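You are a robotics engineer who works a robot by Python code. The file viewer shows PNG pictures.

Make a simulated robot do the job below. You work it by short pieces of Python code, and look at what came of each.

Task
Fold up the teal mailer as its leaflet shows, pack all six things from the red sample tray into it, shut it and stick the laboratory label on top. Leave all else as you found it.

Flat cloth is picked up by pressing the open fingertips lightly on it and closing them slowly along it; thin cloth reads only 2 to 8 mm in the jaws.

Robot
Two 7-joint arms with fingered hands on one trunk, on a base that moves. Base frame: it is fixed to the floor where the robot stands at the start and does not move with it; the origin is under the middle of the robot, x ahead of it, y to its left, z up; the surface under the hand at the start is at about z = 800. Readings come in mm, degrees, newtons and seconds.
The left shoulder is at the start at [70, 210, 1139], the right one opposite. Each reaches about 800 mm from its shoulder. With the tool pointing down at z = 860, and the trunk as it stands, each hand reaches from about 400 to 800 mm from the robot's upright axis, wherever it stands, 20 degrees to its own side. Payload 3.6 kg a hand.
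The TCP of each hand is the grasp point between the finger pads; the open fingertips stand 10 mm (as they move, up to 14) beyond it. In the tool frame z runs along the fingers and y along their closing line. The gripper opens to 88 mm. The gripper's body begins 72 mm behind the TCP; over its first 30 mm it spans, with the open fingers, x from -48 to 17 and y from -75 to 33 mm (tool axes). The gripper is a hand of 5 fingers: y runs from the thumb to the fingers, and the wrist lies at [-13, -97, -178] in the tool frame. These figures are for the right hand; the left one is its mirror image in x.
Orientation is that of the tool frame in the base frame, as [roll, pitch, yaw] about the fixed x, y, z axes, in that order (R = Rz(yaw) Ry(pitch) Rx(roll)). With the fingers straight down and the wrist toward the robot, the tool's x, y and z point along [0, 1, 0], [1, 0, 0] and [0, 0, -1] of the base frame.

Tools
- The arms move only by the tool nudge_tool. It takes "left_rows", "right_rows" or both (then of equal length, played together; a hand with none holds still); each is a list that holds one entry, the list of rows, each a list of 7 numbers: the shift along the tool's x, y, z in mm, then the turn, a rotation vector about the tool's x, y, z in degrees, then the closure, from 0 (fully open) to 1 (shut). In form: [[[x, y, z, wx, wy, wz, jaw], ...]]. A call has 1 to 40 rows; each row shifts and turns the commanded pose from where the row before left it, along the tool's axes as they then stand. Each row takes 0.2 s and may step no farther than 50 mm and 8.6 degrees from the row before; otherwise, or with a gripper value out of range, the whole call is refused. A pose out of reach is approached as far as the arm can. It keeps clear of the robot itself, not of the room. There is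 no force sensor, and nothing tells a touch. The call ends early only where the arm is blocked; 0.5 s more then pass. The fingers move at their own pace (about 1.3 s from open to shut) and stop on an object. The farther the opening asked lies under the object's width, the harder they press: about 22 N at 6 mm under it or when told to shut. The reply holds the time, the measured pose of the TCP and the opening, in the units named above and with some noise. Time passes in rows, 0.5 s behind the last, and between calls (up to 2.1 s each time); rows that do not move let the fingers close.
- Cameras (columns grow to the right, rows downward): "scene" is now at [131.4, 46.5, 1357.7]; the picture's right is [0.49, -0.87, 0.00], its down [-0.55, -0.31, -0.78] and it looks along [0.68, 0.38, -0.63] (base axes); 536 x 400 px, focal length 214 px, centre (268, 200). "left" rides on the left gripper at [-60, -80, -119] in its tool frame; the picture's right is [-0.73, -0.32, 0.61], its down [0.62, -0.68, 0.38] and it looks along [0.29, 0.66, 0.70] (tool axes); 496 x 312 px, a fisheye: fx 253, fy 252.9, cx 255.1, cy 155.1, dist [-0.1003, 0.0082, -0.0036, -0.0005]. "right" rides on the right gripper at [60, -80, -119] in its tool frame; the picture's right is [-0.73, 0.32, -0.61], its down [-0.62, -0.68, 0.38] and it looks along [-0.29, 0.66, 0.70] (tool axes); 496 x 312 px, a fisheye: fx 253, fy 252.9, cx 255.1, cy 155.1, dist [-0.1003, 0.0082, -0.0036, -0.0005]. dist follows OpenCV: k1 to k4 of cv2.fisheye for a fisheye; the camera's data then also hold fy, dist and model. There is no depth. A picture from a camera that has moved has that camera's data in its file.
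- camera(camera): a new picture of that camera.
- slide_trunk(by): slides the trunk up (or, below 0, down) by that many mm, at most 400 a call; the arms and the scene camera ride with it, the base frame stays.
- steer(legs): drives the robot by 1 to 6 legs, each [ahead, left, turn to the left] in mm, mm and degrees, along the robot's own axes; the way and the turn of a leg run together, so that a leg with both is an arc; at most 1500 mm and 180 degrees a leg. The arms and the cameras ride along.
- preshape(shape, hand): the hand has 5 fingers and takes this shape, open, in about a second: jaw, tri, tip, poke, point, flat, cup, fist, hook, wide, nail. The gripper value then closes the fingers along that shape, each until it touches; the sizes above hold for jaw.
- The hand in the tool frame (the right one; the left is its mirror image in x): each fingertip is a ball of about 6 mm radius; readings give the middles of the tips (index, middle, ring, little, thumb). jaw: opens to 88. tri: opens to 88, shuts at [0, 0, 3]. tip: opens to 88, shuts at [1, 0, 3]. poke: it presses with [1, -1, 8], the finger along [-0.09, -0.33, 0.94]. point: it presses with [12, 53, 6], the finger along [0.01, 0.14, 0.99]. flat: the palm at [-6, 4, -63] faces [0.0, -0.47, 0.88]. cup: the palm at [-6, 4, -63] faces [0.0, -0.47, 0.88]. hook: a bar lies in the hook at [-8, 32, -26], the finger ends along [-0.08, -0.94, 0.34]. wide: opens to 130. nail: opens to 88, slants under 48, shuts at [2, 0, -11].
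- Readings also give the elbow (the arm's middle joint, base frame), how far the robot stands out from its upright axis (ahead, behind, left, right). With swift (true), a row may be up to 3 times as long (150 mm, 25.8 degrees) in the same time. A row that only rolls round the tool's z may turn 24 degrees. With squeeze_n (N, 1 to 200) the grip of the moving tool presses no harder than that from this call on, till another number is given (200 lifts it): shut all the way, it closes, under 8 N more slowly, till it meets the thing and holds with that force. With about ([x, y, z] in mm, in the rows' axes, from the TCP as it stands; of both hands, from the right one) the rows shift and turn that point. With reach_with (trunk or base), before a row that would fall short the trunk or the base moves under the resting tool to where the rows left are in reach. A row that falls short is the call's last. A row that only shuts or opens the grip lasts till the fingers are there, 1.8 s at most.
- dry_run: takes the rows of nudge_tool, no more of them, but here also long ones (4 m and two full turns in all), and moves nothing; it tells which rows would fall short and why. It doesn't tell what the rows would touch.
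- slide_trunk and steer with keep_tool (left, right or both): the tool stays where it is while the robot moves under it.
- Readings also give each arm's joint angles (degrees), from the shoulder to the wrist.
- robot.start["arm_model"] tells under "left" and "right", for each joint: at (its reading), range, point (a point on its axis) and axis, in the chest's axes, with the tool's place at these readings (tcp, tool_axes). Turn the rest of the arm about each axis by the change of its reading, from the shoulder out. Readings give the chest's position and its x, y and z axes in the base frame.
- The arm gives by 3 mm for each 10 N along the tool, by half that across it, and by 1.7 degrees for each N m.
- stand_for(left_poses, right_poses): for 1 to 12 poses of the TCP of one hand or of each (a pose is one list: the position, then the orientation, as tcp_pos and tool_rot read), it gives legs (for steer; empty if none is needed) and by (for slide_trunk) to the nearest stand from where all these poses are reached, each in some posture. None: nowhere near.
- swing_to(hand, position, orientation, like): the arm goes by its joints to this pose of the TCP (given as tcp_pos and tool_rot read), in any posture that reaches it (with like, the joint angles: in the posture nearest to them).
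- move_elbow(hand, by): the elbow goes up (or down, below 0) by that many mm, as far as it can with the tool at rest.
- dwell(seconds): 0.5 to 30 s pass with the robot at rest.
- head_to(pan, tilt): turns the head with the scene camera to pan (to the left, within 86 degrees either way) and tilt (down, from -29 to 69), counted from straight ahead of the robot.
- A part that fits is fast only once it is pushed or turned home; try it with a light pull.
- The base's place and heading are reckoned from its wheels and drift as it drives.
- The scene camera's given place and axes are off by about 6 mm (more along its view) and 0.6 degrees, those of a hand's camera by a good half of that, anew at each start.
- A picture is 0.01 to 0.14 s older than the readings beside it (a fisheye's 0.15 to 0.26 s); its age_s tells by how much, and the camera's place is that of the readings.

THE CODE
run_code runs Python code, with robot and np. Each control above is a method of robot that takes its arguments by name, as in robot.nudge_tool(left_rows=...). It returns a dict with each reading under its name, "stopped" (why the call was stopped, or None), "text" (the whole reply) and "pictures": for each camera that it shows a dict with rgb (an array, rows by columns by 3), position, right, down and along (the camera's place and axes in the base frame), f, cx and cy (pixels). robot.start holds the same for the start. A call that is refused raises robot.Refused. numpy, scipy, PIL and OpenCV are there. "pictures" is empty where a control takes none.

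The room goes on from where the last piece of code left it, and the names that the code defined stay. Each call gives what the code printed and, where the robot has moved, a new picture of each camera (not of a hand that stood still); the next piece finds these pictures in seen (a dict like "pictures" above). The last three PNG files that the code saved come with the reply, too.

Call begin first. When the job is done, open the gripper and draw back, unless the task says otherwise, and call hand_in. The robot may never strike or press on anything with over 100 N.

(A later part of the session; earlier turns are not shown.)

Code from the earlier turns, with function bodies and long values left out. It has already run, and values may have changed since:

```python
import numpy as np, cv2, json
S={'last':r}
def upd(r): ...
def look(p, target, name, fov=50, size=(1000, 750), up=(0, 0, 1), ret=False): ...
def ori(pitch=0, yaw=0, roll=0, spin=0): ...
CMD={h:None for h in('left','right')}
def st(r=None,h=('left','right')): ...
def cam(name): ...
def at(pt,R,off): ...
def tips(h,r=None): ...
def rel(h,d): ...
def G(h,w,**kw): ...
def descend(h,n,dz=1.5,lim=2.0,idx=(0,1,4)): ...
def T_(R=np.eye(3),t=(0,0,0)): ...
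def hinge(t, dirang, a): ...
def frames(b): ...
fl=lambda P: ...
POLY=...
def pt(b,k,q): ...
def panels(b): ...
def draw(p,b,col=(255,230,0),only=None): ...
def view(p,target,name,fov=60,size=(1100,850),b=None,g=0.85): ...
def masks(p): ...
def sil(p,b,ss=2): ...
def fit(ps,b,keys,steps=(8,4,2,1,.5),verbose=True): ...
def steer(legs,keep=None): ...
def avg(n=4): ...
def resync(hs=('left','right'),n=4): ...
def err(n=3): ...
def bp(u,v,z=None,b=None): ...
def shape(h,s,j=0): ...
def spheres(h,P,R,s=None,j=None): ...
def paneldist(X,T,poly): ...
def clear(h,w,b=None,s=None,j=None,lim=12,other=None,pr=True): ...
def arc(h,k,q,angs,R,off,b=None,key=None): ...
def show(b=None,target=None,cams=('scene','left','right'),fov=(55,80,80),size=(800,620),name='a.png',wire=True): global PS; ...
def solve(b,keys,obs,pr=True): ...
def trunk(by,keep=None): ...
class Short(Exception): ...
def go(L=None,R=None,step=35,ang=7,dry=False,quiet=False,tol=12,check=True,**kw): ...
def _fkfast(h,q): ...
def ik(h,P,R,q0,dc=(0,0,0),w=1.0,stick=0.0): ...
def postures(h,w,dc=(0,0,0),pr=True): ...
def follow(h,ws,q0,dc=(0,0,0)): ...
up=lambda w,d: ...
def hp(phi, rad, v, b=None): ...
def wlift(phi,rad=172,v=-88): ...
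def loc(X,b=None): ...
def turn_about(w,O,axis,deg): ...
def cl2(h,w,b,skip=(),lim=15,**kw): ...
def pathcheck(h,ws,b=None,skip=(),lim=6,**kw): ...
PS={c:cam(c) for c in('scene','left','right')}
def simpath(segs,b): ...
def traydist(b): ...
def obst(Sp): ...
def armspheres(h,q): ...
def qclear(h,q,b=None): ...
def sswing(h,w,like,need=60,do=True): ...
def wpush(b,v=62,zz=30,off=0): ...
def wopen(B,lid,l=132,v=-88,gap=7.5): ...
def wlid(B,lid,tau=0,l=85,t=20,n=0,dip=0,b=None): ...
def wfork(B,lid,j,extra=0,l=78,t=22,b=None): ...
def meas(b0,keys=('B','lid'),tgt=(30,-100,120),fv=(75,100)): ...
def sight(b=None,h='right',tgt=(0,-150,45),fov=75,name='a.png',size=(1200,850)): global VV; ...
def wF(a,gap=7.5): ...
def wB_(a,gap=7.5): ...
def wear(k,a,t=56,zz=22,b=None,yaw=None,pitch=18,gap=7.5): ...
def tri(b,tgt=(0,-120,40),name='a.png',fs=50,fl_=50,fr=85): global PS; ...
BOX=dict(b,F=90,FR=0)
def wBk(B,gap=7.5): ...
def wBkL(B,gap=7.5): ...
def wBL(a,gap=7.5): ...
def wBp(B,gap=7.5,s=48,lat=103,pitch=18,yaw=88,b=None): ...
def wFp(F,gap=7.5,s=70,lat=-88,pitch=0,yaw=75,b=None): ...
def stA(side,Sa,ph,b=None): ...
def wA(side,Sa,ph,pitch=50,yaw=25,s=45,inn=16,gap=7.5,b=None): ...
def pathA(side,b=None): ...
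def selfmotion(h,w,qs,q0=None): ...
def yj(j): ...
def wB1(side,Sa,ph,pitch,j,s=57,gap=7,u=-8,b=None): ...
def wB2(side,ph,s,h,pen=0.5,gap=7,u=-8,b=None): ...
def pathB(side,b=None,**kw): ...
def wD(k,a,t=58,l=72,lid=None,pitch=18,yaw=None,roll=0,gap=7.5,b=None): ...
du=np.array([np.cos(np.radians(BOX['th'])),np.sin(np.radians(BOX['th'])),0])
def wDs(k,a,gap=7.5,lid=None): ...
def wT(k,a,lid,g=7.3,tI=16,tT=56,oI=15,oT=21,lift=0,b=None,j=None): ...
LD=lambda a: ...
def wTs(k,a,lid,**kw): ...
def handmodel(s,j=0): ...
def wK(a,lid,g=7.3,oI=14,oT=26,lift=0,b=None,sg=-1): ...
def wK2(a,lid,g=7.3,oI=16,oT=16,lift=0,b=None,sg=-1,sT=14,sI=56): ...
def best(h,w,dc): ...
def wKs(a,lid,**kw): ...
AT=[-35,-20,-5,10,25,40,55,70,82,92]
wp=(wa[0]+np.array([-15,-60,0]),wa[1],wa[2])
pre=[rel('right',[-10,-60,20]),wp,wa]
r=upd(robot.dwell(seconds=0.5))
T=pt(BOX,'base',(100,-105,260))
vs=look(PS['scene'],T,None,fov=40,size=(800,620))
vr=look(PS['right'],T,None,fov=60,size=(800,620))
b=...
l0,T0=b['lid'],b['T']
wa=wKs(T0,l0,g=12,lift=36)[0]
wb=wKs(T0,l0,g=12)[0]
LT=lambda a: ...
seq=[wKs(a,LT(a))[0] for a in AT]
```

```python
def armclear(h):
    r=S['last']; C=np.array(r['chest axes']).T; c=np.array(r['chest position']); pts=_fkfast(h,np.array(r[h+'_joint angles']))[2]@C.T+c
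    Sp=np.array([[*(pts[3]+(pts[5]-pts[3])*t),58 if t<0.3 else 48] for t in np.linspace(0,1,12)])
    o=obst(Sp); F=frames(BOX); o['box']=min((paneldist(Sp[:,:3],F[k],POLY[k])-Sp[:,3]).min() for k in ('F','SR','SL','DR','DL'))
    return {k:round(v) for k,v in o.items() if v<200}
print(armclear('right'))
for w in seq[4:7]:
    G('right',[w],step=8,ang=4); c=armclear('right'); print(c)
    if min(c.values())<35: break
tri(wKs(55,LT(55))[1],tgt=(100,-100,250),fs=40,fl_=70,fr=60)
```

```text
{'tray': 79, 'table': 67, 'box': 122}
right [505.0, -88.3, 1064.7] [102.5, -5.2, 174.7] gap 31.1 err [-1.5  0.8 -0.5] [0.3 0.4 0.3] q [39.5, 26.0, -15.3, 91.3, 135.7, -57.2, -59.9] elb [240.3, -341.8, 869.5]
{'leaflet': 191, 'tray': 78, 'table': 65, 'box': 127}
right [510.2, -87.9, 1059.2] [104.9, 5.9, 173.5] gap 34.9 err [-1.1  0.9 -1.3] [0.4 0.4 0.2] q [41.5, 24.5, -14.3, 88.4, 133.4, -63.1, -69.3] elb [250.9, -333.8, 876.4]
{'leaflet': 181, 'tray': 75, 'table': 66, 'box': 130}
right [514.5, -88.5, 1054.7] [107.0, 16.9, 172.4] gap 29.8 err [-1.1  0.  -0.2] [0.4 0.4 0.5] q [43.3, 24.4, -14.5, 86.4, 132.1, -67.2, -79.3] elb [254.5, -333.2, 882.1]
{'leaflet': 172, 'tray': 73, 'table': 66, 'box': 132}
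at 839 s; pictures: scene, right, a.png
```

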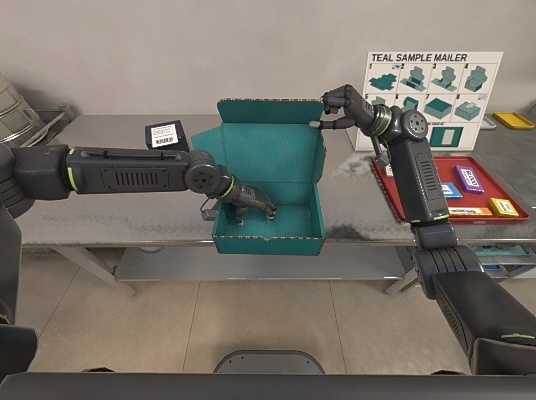

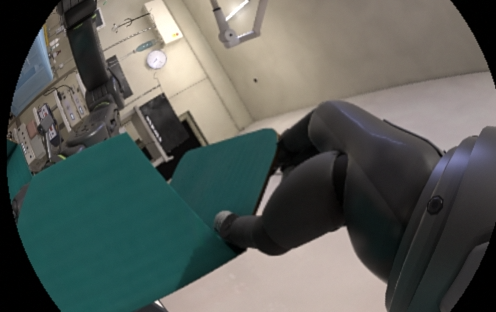

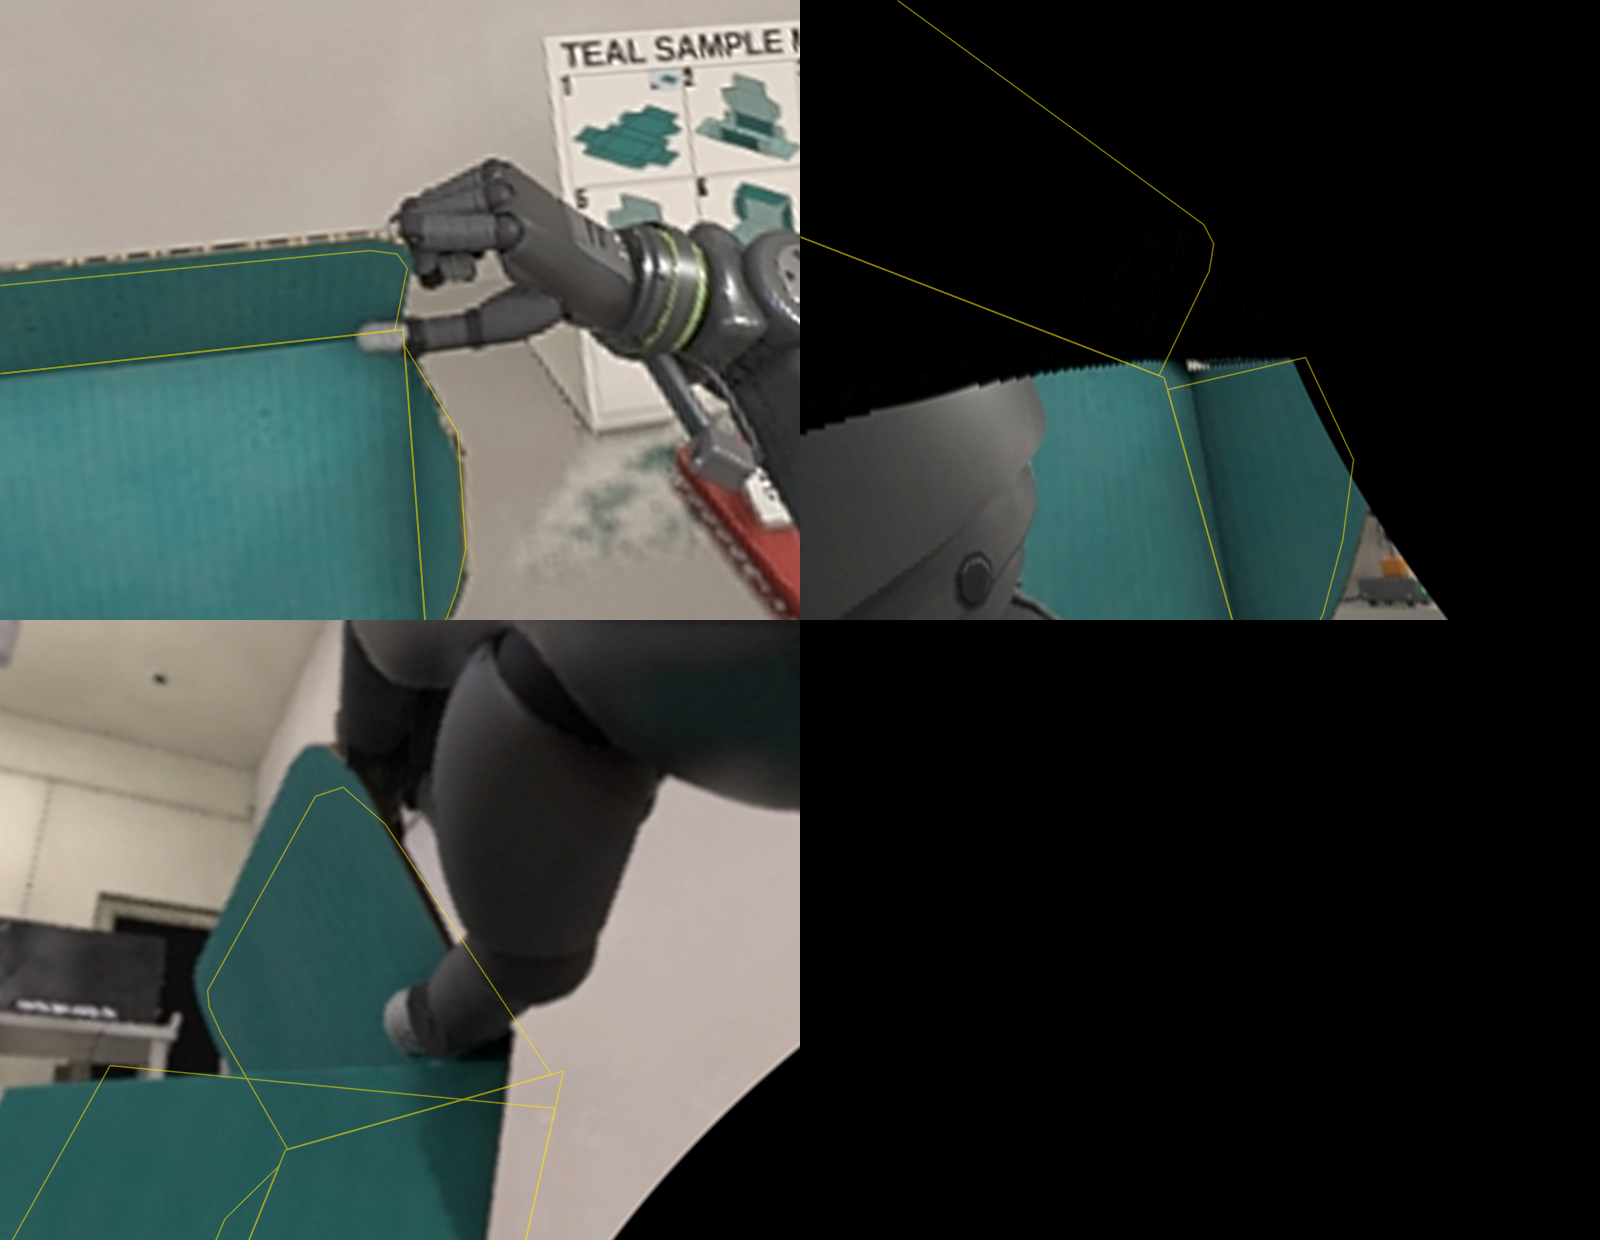

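```python
for a in (66,78,90):
    G('right',[wKs(a,-15)[0]],step=8,ang=4); c=armclear('right')
    if min(c.values())<35: break
print(c,S['last']['right_fingertips']); st(None,['left'])
tri(wKs(84,-15)[1],tgt=(90,-100,240),fs=40,fl_=70,fr=70)
```

```text
right [498.9, -88.5, 1051.6] [106.2, 30.9, 170.9] gap 31.1 err [-1.7 -0.5 -0.3] [0.3 0.5 0.2] q [41.1, 23.5, -11.8, 90.0, 130.3, -70.9, -90.3] elb [250.4, -331.0, 872.7]
right [493.1, -89.2, 1047.7] [104.8, 42.7, 170.1] gap 28.4 err [-1.9 -1.3  1.9] [-0.3  0.6  0.3] q [41.7, 25.2, -13.9, 89.5, 133.0, -73.6, -103.2] elb [248.9, -339.1, 878.4]
right [487.4, -87.4, 1043.2] [103.5, 54.9, 169.0] gap 24.4 err [-3.3  0.4  4.8] [-1.5  0.4  0.1] q [42.6, 27.8, -17.0, 89.4, 135.4, -75.5, -116.4] elb [250.5, -346.1, 887.6]
{'leaflet': 185, 'tray': 82, 'table': 75, 'box': 133} [[-1.0, 20.5, 2.5], [-6.5, -4.3, -39.5], [-20.2, -6.3, -46.7], [-30.0, -7.1, -51.6], [2.6, -17.7, 2.8]]
left [420.7, 36.0, 811.3] [179.8, -0.4, 9.5] gap 59.8 err [ 0.  -1.4  2.4] [-0.1 -0.4  0.1] q [94.2, 40.5, -110.0, 110.7, 96.7, -36.2, -16.3] elb [298.7, 386.5, 1077.0]
at 843 s; pictures: scene, right, a.png
```

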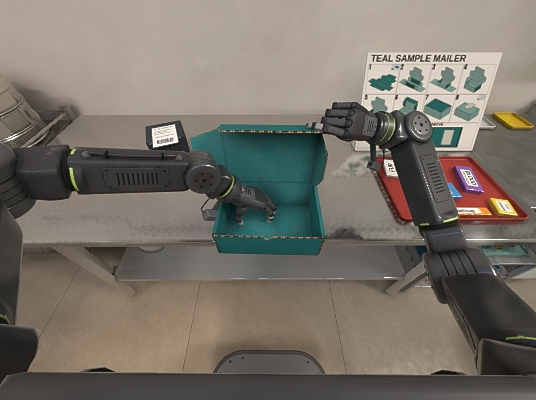

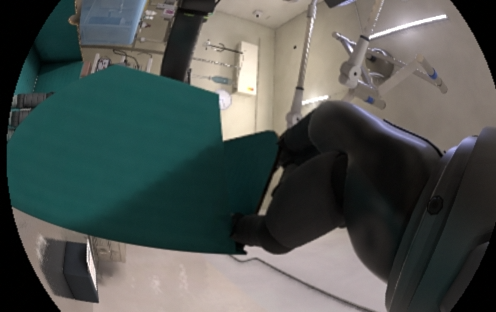

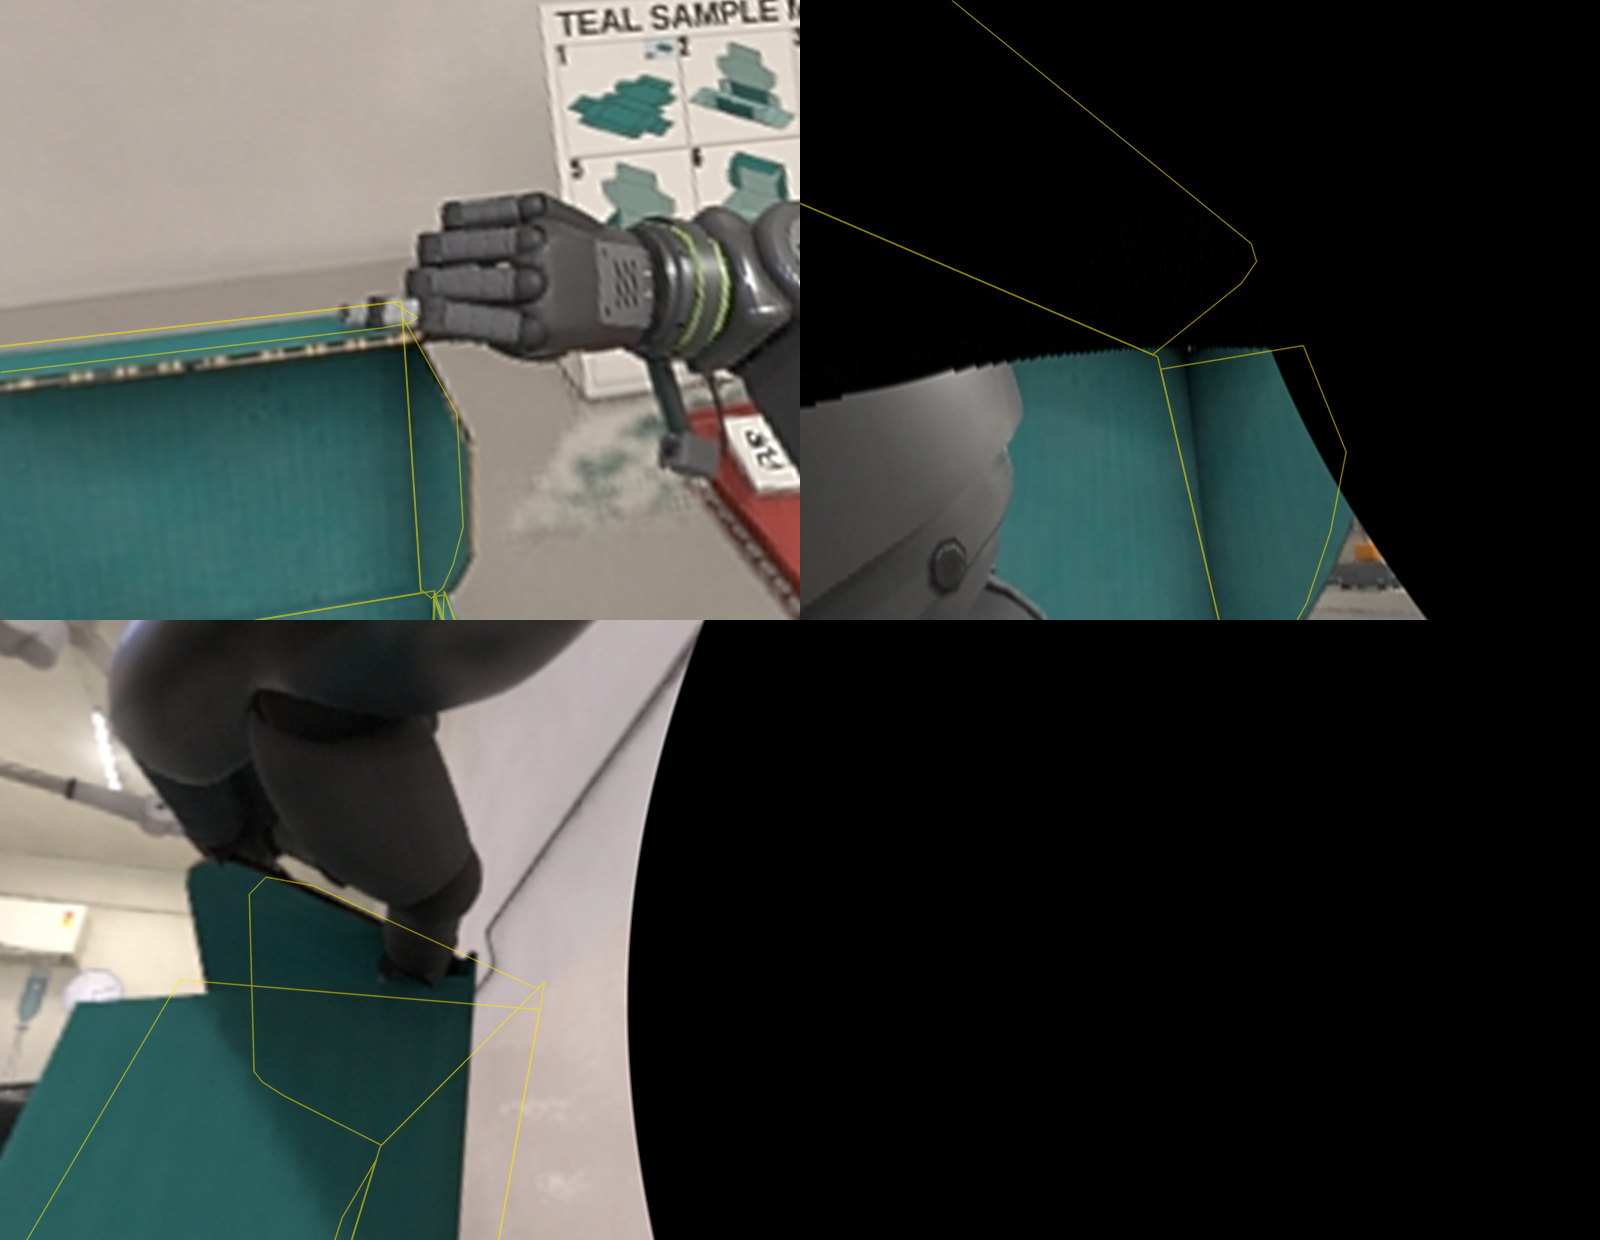

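```python
G('right',[wKs(a,-13)[0] for a in (78,66,56)]+[wKs(48,-10,g=11)[0]],step=8,ang=5)
r=upd(robot.dwell(seconds=0.5))
b=fit([cam('scene')],dict(BOX,lid=-8,T=48),['x','y','th','lid','T'])
tri(b,tgt=(90,-100,240),fs=40,fl_=70,fr=70)
```

```text
right [494.8, -86.1, 1058.6] [105.2, 10.1, 170.5] gap 36.3 err [-0.7  2.1 -1.1] [ 0.  -0.   0.3] q [40.6, 33.1, -21.8, 95.1, 142.4, -54.2, -78.3] elb [234.5, -369.8, 886.8]
{'x': 417, 'y': -0.5, 'th': -0.1, 'lid': 0, 'T': 47.5} cost 2398
at 847 s; pictures: scene, right, a.png
```

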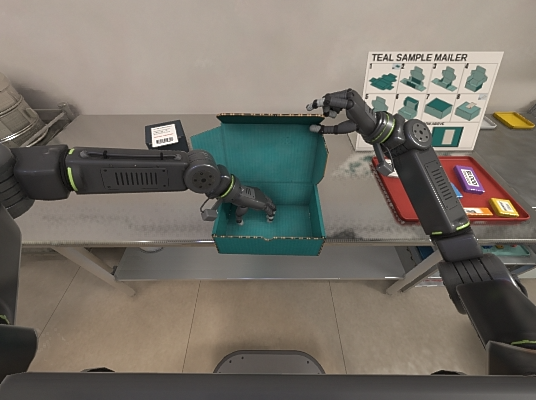

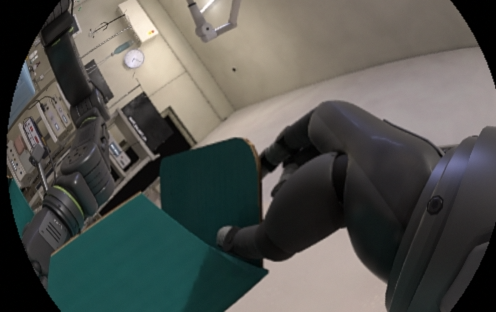

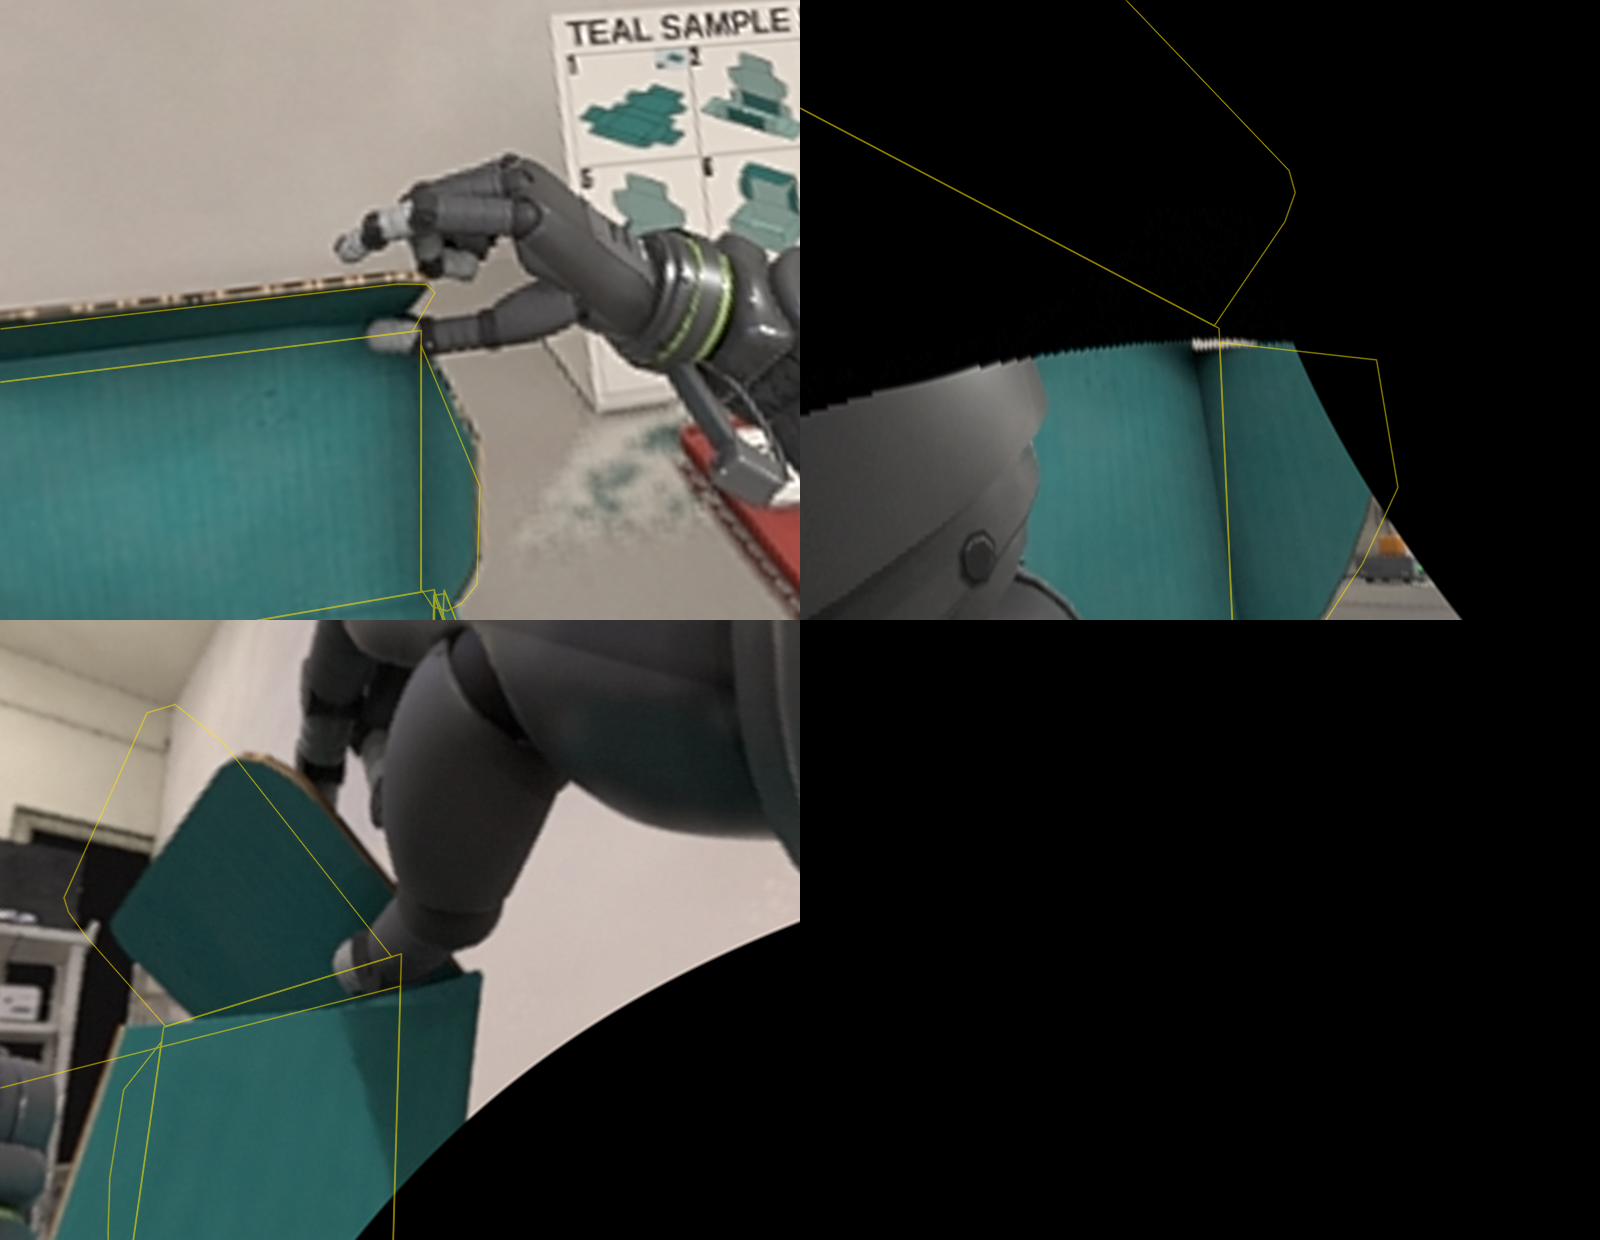

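```python
Rr=CMD['right'][1]
G('right',[(CMD['right'][0]-Rr[:,2]*12-du*1.5,Rr),(CMD['right'][0]-Rr[:,2]*50-du*5,Rr)],step=8)
r=upd(robot.dwell(seconds=0.5))
b=dict(BOX,lid=-8,T=58)
tri(b,tgt=(80,-60,200),fs=55,fl_=70,fr=80)
```

```text
right [478.9, -134.5, 1070.3] [105.1, 10.0, 170.5] gap 36.3 err [-1.2  0.8 -2.3] [0.2 0.1 0.3] q [37.2, 36.9, -14.1, 97.0, 143.7, -58.9, -74.5] elb [214.6, -389.5, 889.7]
at 849 s; pictures: scene, right, a.png
```

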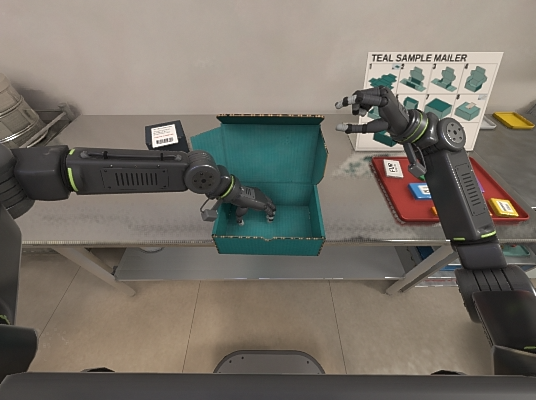

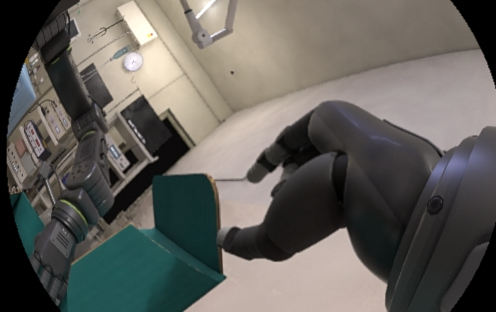

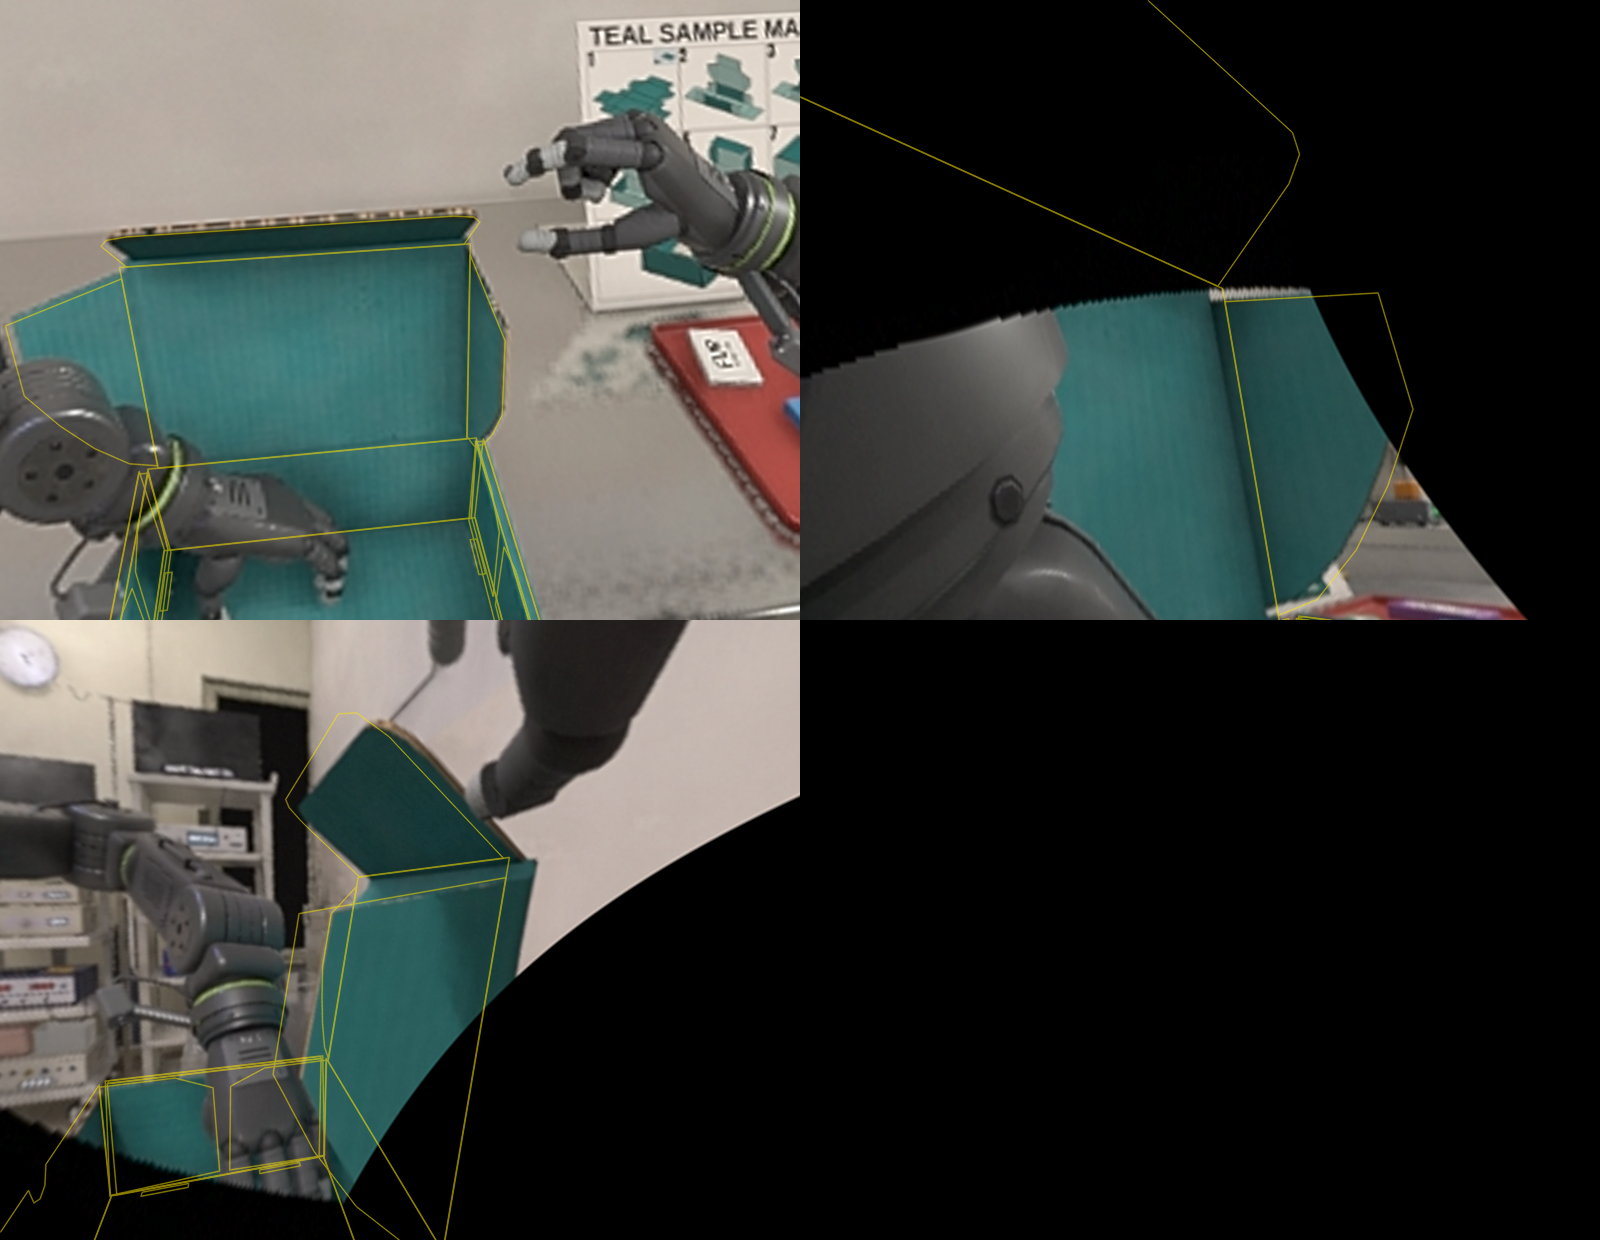

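```python
BOX.update(lid=-10,T=57)
ws=[rel('right',[-25,-70,-10]),(np.array([430,-250,1030.]),ori(70,80)),(np.array([410,-250,990.]),ori(20,70))]
pathcheck('right',ws,lim=25)
go(R=ws,dry=True)
for w in ws:
    G('right',[w],step=25,ang=6); print(armclear('right'))
b=fit([cam('scene')],dict(BOX),['x','y','th','lid','T'],steps=(2,1,0.5))
tri(b,tgt=(40,0,120),fs=60,fl_=80,fr=90)
```

```text
right path 21 steps; worst []
13 rows: ['every row is in reach']
right [453.9, -203.0, 1060.3] [105.1, 10.1, 170.3] gap 36.3 err [-1.2  2.3 -2.3] [ 0.1 -0.   0.1] q [29.2, 40.1, -2.0, 96.4, 146.2, -68.7, -73.0] elb [181.5, -409.5, 877.1]
{'tray': 108, 'table': 105}
right [429.2, -248.3, 1028.3] [109.7, -0.1, 170.0] gap 36.3 err [-0.8  1.7 -1.7] [ 0.3  0.  -0. ] q [18.7, 47.1, 4.2, 97.8, 148.8, -70.9, -66.7] elb [136.8, -438.1, 883.4]
{'tray': 112, 'table': 118}
right [409.3, -248.4, 989.7] [159.7, 0.0, 159.9] gap 36.5 err [-0.7  1.6 -0.3] [ 0.3 -0.1 -0.1] q [35.6, 72.2, -15.6, 113.3, 119.8, -69.3, -38.7] elb [123.6, -505.3, 1002.7]
{}
{'x': 409, 'y': 0.0, 'th': -0.7, 'lid': -8, 'T': 59} cost 2172
at 854 s; pictures: scene, right, left, a.png
```

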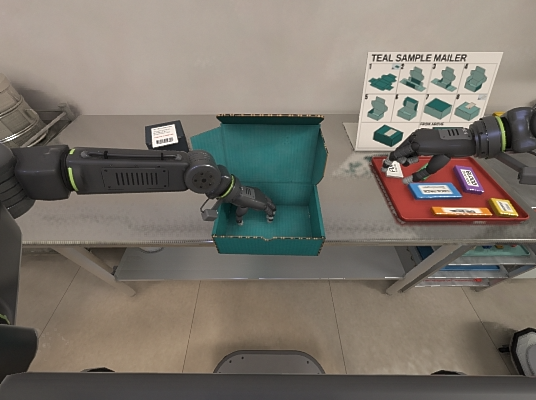

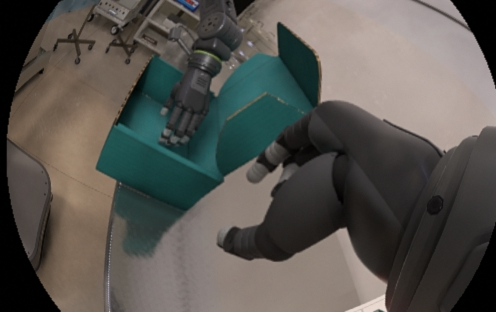

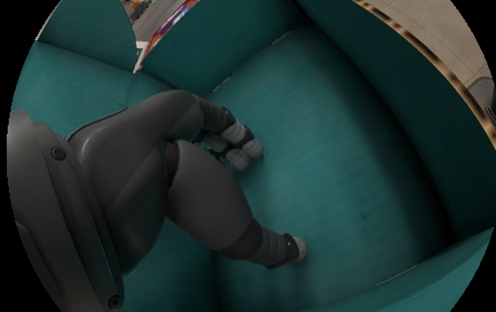

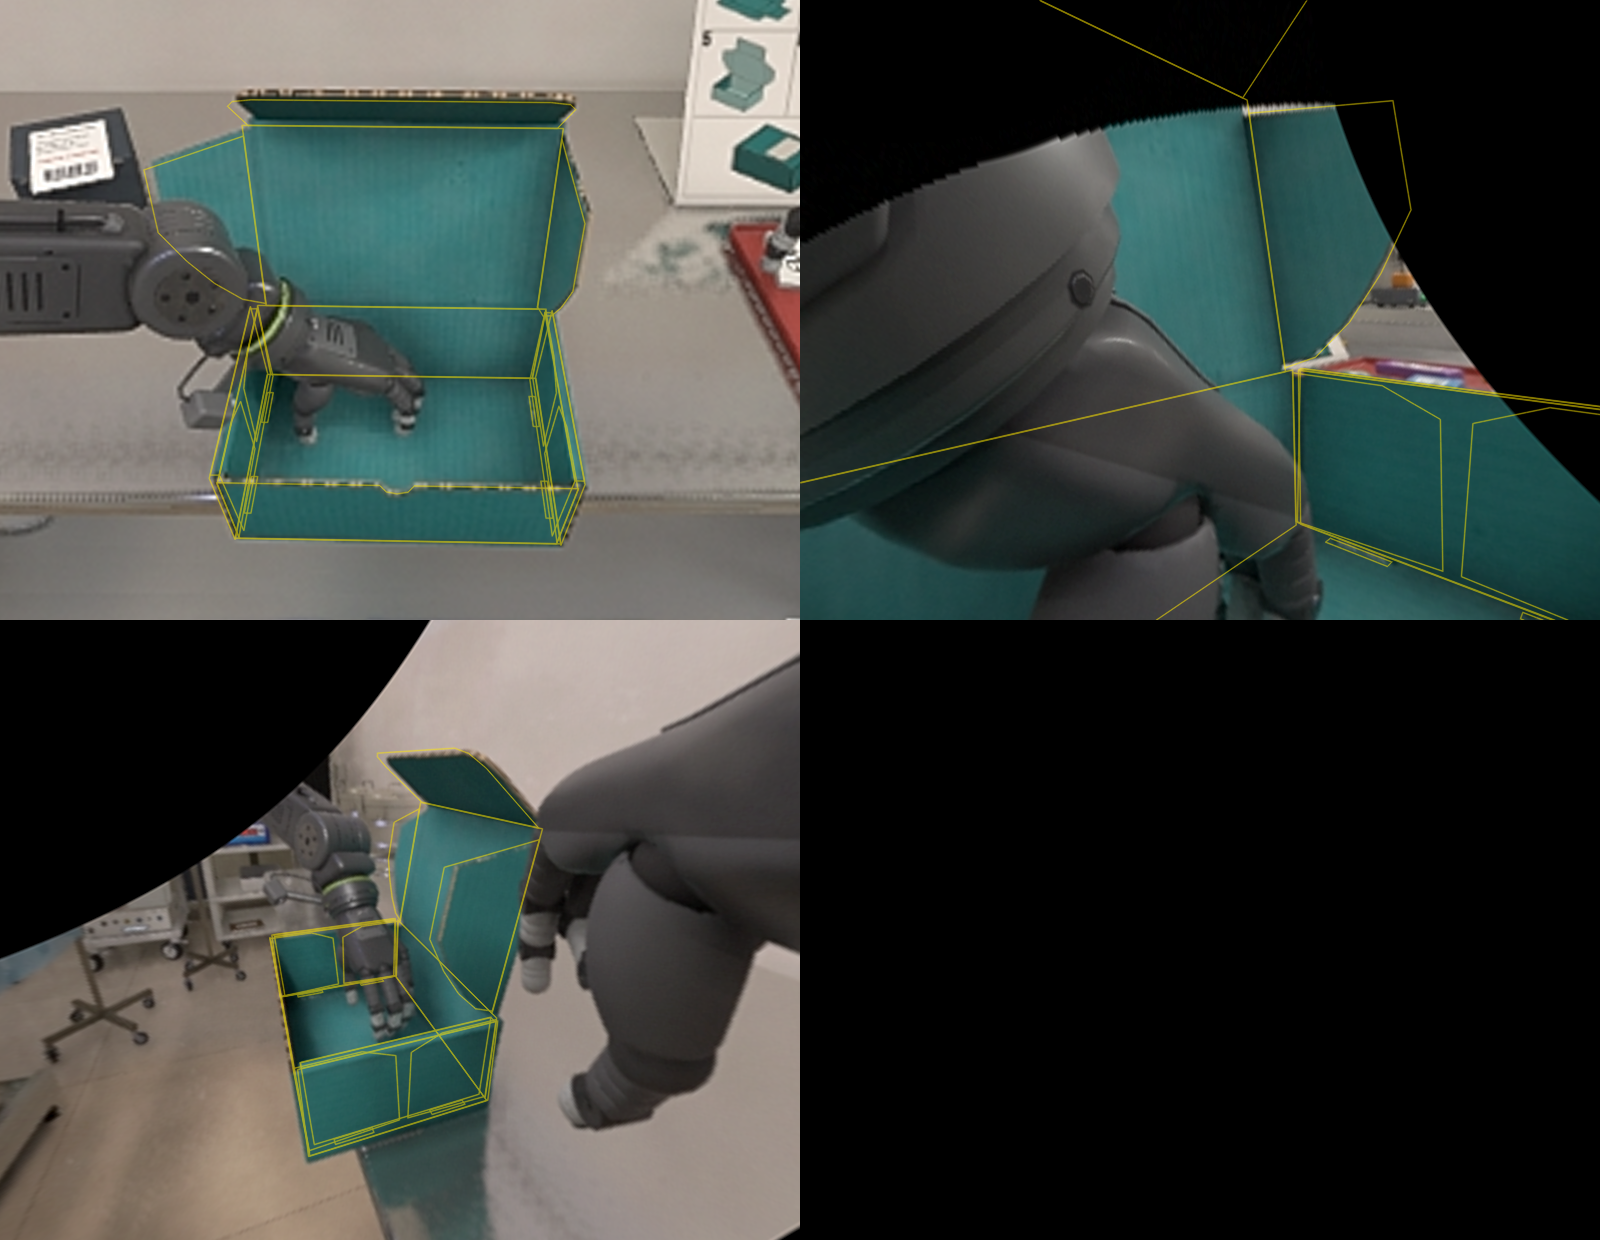

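```python
BOX.update(x=409,y=-0.3,th=-0.9,lid=-9.5,T=57.5,DR=83,DL=1)
du=np.array([np.cos(np.radians(BOX['th'])),np.sin(np.radians(BOX['th'])),0]); dv=np.array([-du[1],du[0],0])
wl=[rel('left',[0,0,12]),rel('left',-du*25+[0,0,60]),rel('left',-du*38+[0,0,100]),rel('left',-du*40+dv*150+[0,0,125])]
pathcheck('left',wl,lim=20,skip=('base',))
G('left',wl,step=25)
shape('left','tip',0.6)
for yaw,u in ((20,10),(35,12),(50,12)):
    w=(bp(u,-25,808.7),ori(0,yaw+BOX['th'])); print(yaw,cl2('right',w,BOX,skip=('base',),lim=30,s='jaw',j=0.35)); follow('right',[w],np.array(S['last']['right_joint angles']))
def wTl(a,lid,**kw): return wT('DL',a,lid,tI=np.interp(a,[10,60],[18,24]),tT=np.interp(a,[10,60],[57,62]),**kw)
ql=np.array(S['last']['left_joint angles'])
for a in (1,20,40,55,65):
    w,bb=wTl(a,-6); print(a,w[0].round(),cl2('left',w,bb,lim=12,j=w[2])); follow('left',[w],ql)
w=wTl(1,-9.5,g=11.5,lift=30)[0]; follow('left',[w],ql)
```

```text
left path 19 steps; worst [((11.4, 'table', 'f0'), 0)]
left [382.3, 187.1, 932.9] [-179.9, -0.1, 9.4] gap 64.3 err [-0.8 -0.9 -1. ] [ 0.1 -0.1  0. ] q [104.7, 71.4, -99.0, 121.4, 117.0, -60.5, -35.9] elb [168.0, 489.4, 1099.0]
left tip [[0.4, 24.0, 3.9], [8.3, -3.3, -39.5], [21.2, -6.0, -47.0], [30.4, -6.9, -52.2], [0.0, -24.0, 2.1]] None
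20 [(-0.8, 'table', 'f0'), (7.0, 'B', 'f3'), (11.3, 'B', 'f2'), (16.0, 'B', 'f1'), (20.8, 'B', 'f0')]
  e 0.0 m 18 [  99.   28. -116.  123.   43.  -63.   93.] elb [ 323. -338. 1101.] wr [331. -69. 987.]
35 [(-0.8, 'table', 'f0'), (2.0, 'B', 'f3'), (9.3, 'B', 'f2'), (17.2, 'B', 'f1'), (17.7, 'B', 'palm')]
  e 0.0 m 22 [  89.   35. -105.  122.   45.  -58.   67.] elb [ 307. -372. 1057.] wr [348. -90. 987.]
50 [(-0.8, 'table', 'f0'), (1.6, 'DR', 'wrist2'), (2.9, 'B', 'f3'), (12.6, 'B', 'f2'), (15.1, 'B', 'palm')]
  e 0.0 m 25 [ 81.  39. -97. 119.  54. -53.  41.] elb [ 294. -387. 1029.] wr [ 367. -107.  986.]
1 [506. 145. 996.] [(-0.4, 'DL', 'th'), (0.5, 'DL', 'f0'), (7.5, 'DL', 'curl1')]
  e 3.7 m 0 [ 102.   44. -103.   69.  164.  -81.  -89.] elb [ 282.  395. 1115.] wr [ 560.  302. 1110.]
20 [493. 144. 997.] [(-0.4, 'DL', 'th'), (0.5, 'DL', 'f0'), (7.6, 'DL', 'curl1')]
  e 0.0 m 14 [ 81.  54. -69.  89. 136. -67. -59.] elb [ 245.  437. 1053.] wr [ 499.  307. 1118.]
40 [479. 139. 998.] [(-0.4, 'DL', 'th'), (0.5, 'DL', 'f0'), (7.6, 'DL', 'curl1'), (8.1, 'T', 'f0')]
  e 0.0 m 29 [ 77.  62. -63. 108. 114. -52. -30.] elb [ 210.  463. 1047.] wr [ 431.  288. 1127.]
55 [471. 132. 999.] [(-0.4, 'DL', 'th'), (0.5, 'DL', 'f0'), (5.5, 'T', 'f0'), (7.6, 'DL', 'curl1')]
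  e 0.0 m 25 [ 84.  66. -71. 119.  92. -45.   0.] elb [ 196.  472. 1066.] wr [ 386.  259. 1132.]
65 [ 466.  125. 1000.] [(-0.4, 'DL', 'th'), (0.5, 'DL', 'f0'), (3.6, 'T', 'f0'), (7.6, 'DL', 'curl1'), (9.3, 'T', 'palm')]
  e 0.0 m 18 [ 91.  65. -78. 126.  75. -48.  23.] elb [ 199.  471. 1081.] wr [ 361.  233. 1136.]
  e 32.5 m 0 [ 105.   45. -104.   69.  164.  -81.  -92.] elb [ 276.  399. 1126.] wr [ 555.  309. 1134.]
at 862 s; pictures: scene, left
```

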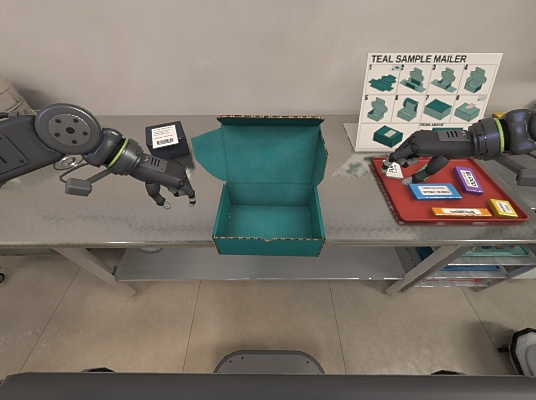

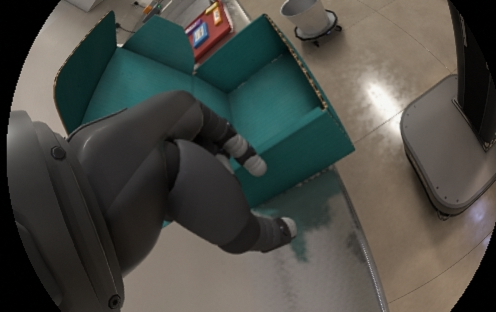

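```python
G('left',[rel('left',[-20,50,30])],step=30)
steer([[55,0,0]])
shape('right','jaw',0.4)
b=fit([cam('scene')],dict(BOX),['x','y','th','lid'],steps=(4,2,1,0.5))
tri(b,tgt=(40,0,120),fs=60,fl_=80,fr=90)
```

```text
left [363.2, 236.8, 961.5] [180.0, -0.1, 9.4] gap 35.5 err [ 0.1 -1.2 -2.4] [ 0.  -0.1 -0. ] q [109.4, 79.5, -95.9, 120.6, 123.2, -70.6, -40.9] elb [126.4, 505.7, 1089.7]
base [29.2, -2.6, -0.1] None
left [417.8, 236.8, 962.7] [-179.9, -0.2, 9.4] gap 35.5 err [0. 0. 0.] [0. 0. 0.] q [109.5, 79.5, -95.8, 120.6, 123.2, -70.7, -40.8] elb [179.7, 503.0, 1087.9]
right [463.6, -248.5, 988.2] [159.7, 0.1, 160.0] gap 36.5 err [0. 0. 0.] [0. 0. 0.] q [37.3, 72.3, -16.1, 113.1, 120.2, -69.8, -38.0] elb [177.8, -501.5, 998.4]
right jaw [[4.1, 32.4, 3.4], [-8.8, 32.8, 3.6], [-23.0, 33.0, -0.1], [-36.4, 33.8, -10.1], [1.3, -33.5, 2.3]] None
{'x': 411, 'y': -0.8, 'th': -0.9, 'lid': -7.5} cost 2049
at 868 s; pictures: scene, right, left, a.png
```

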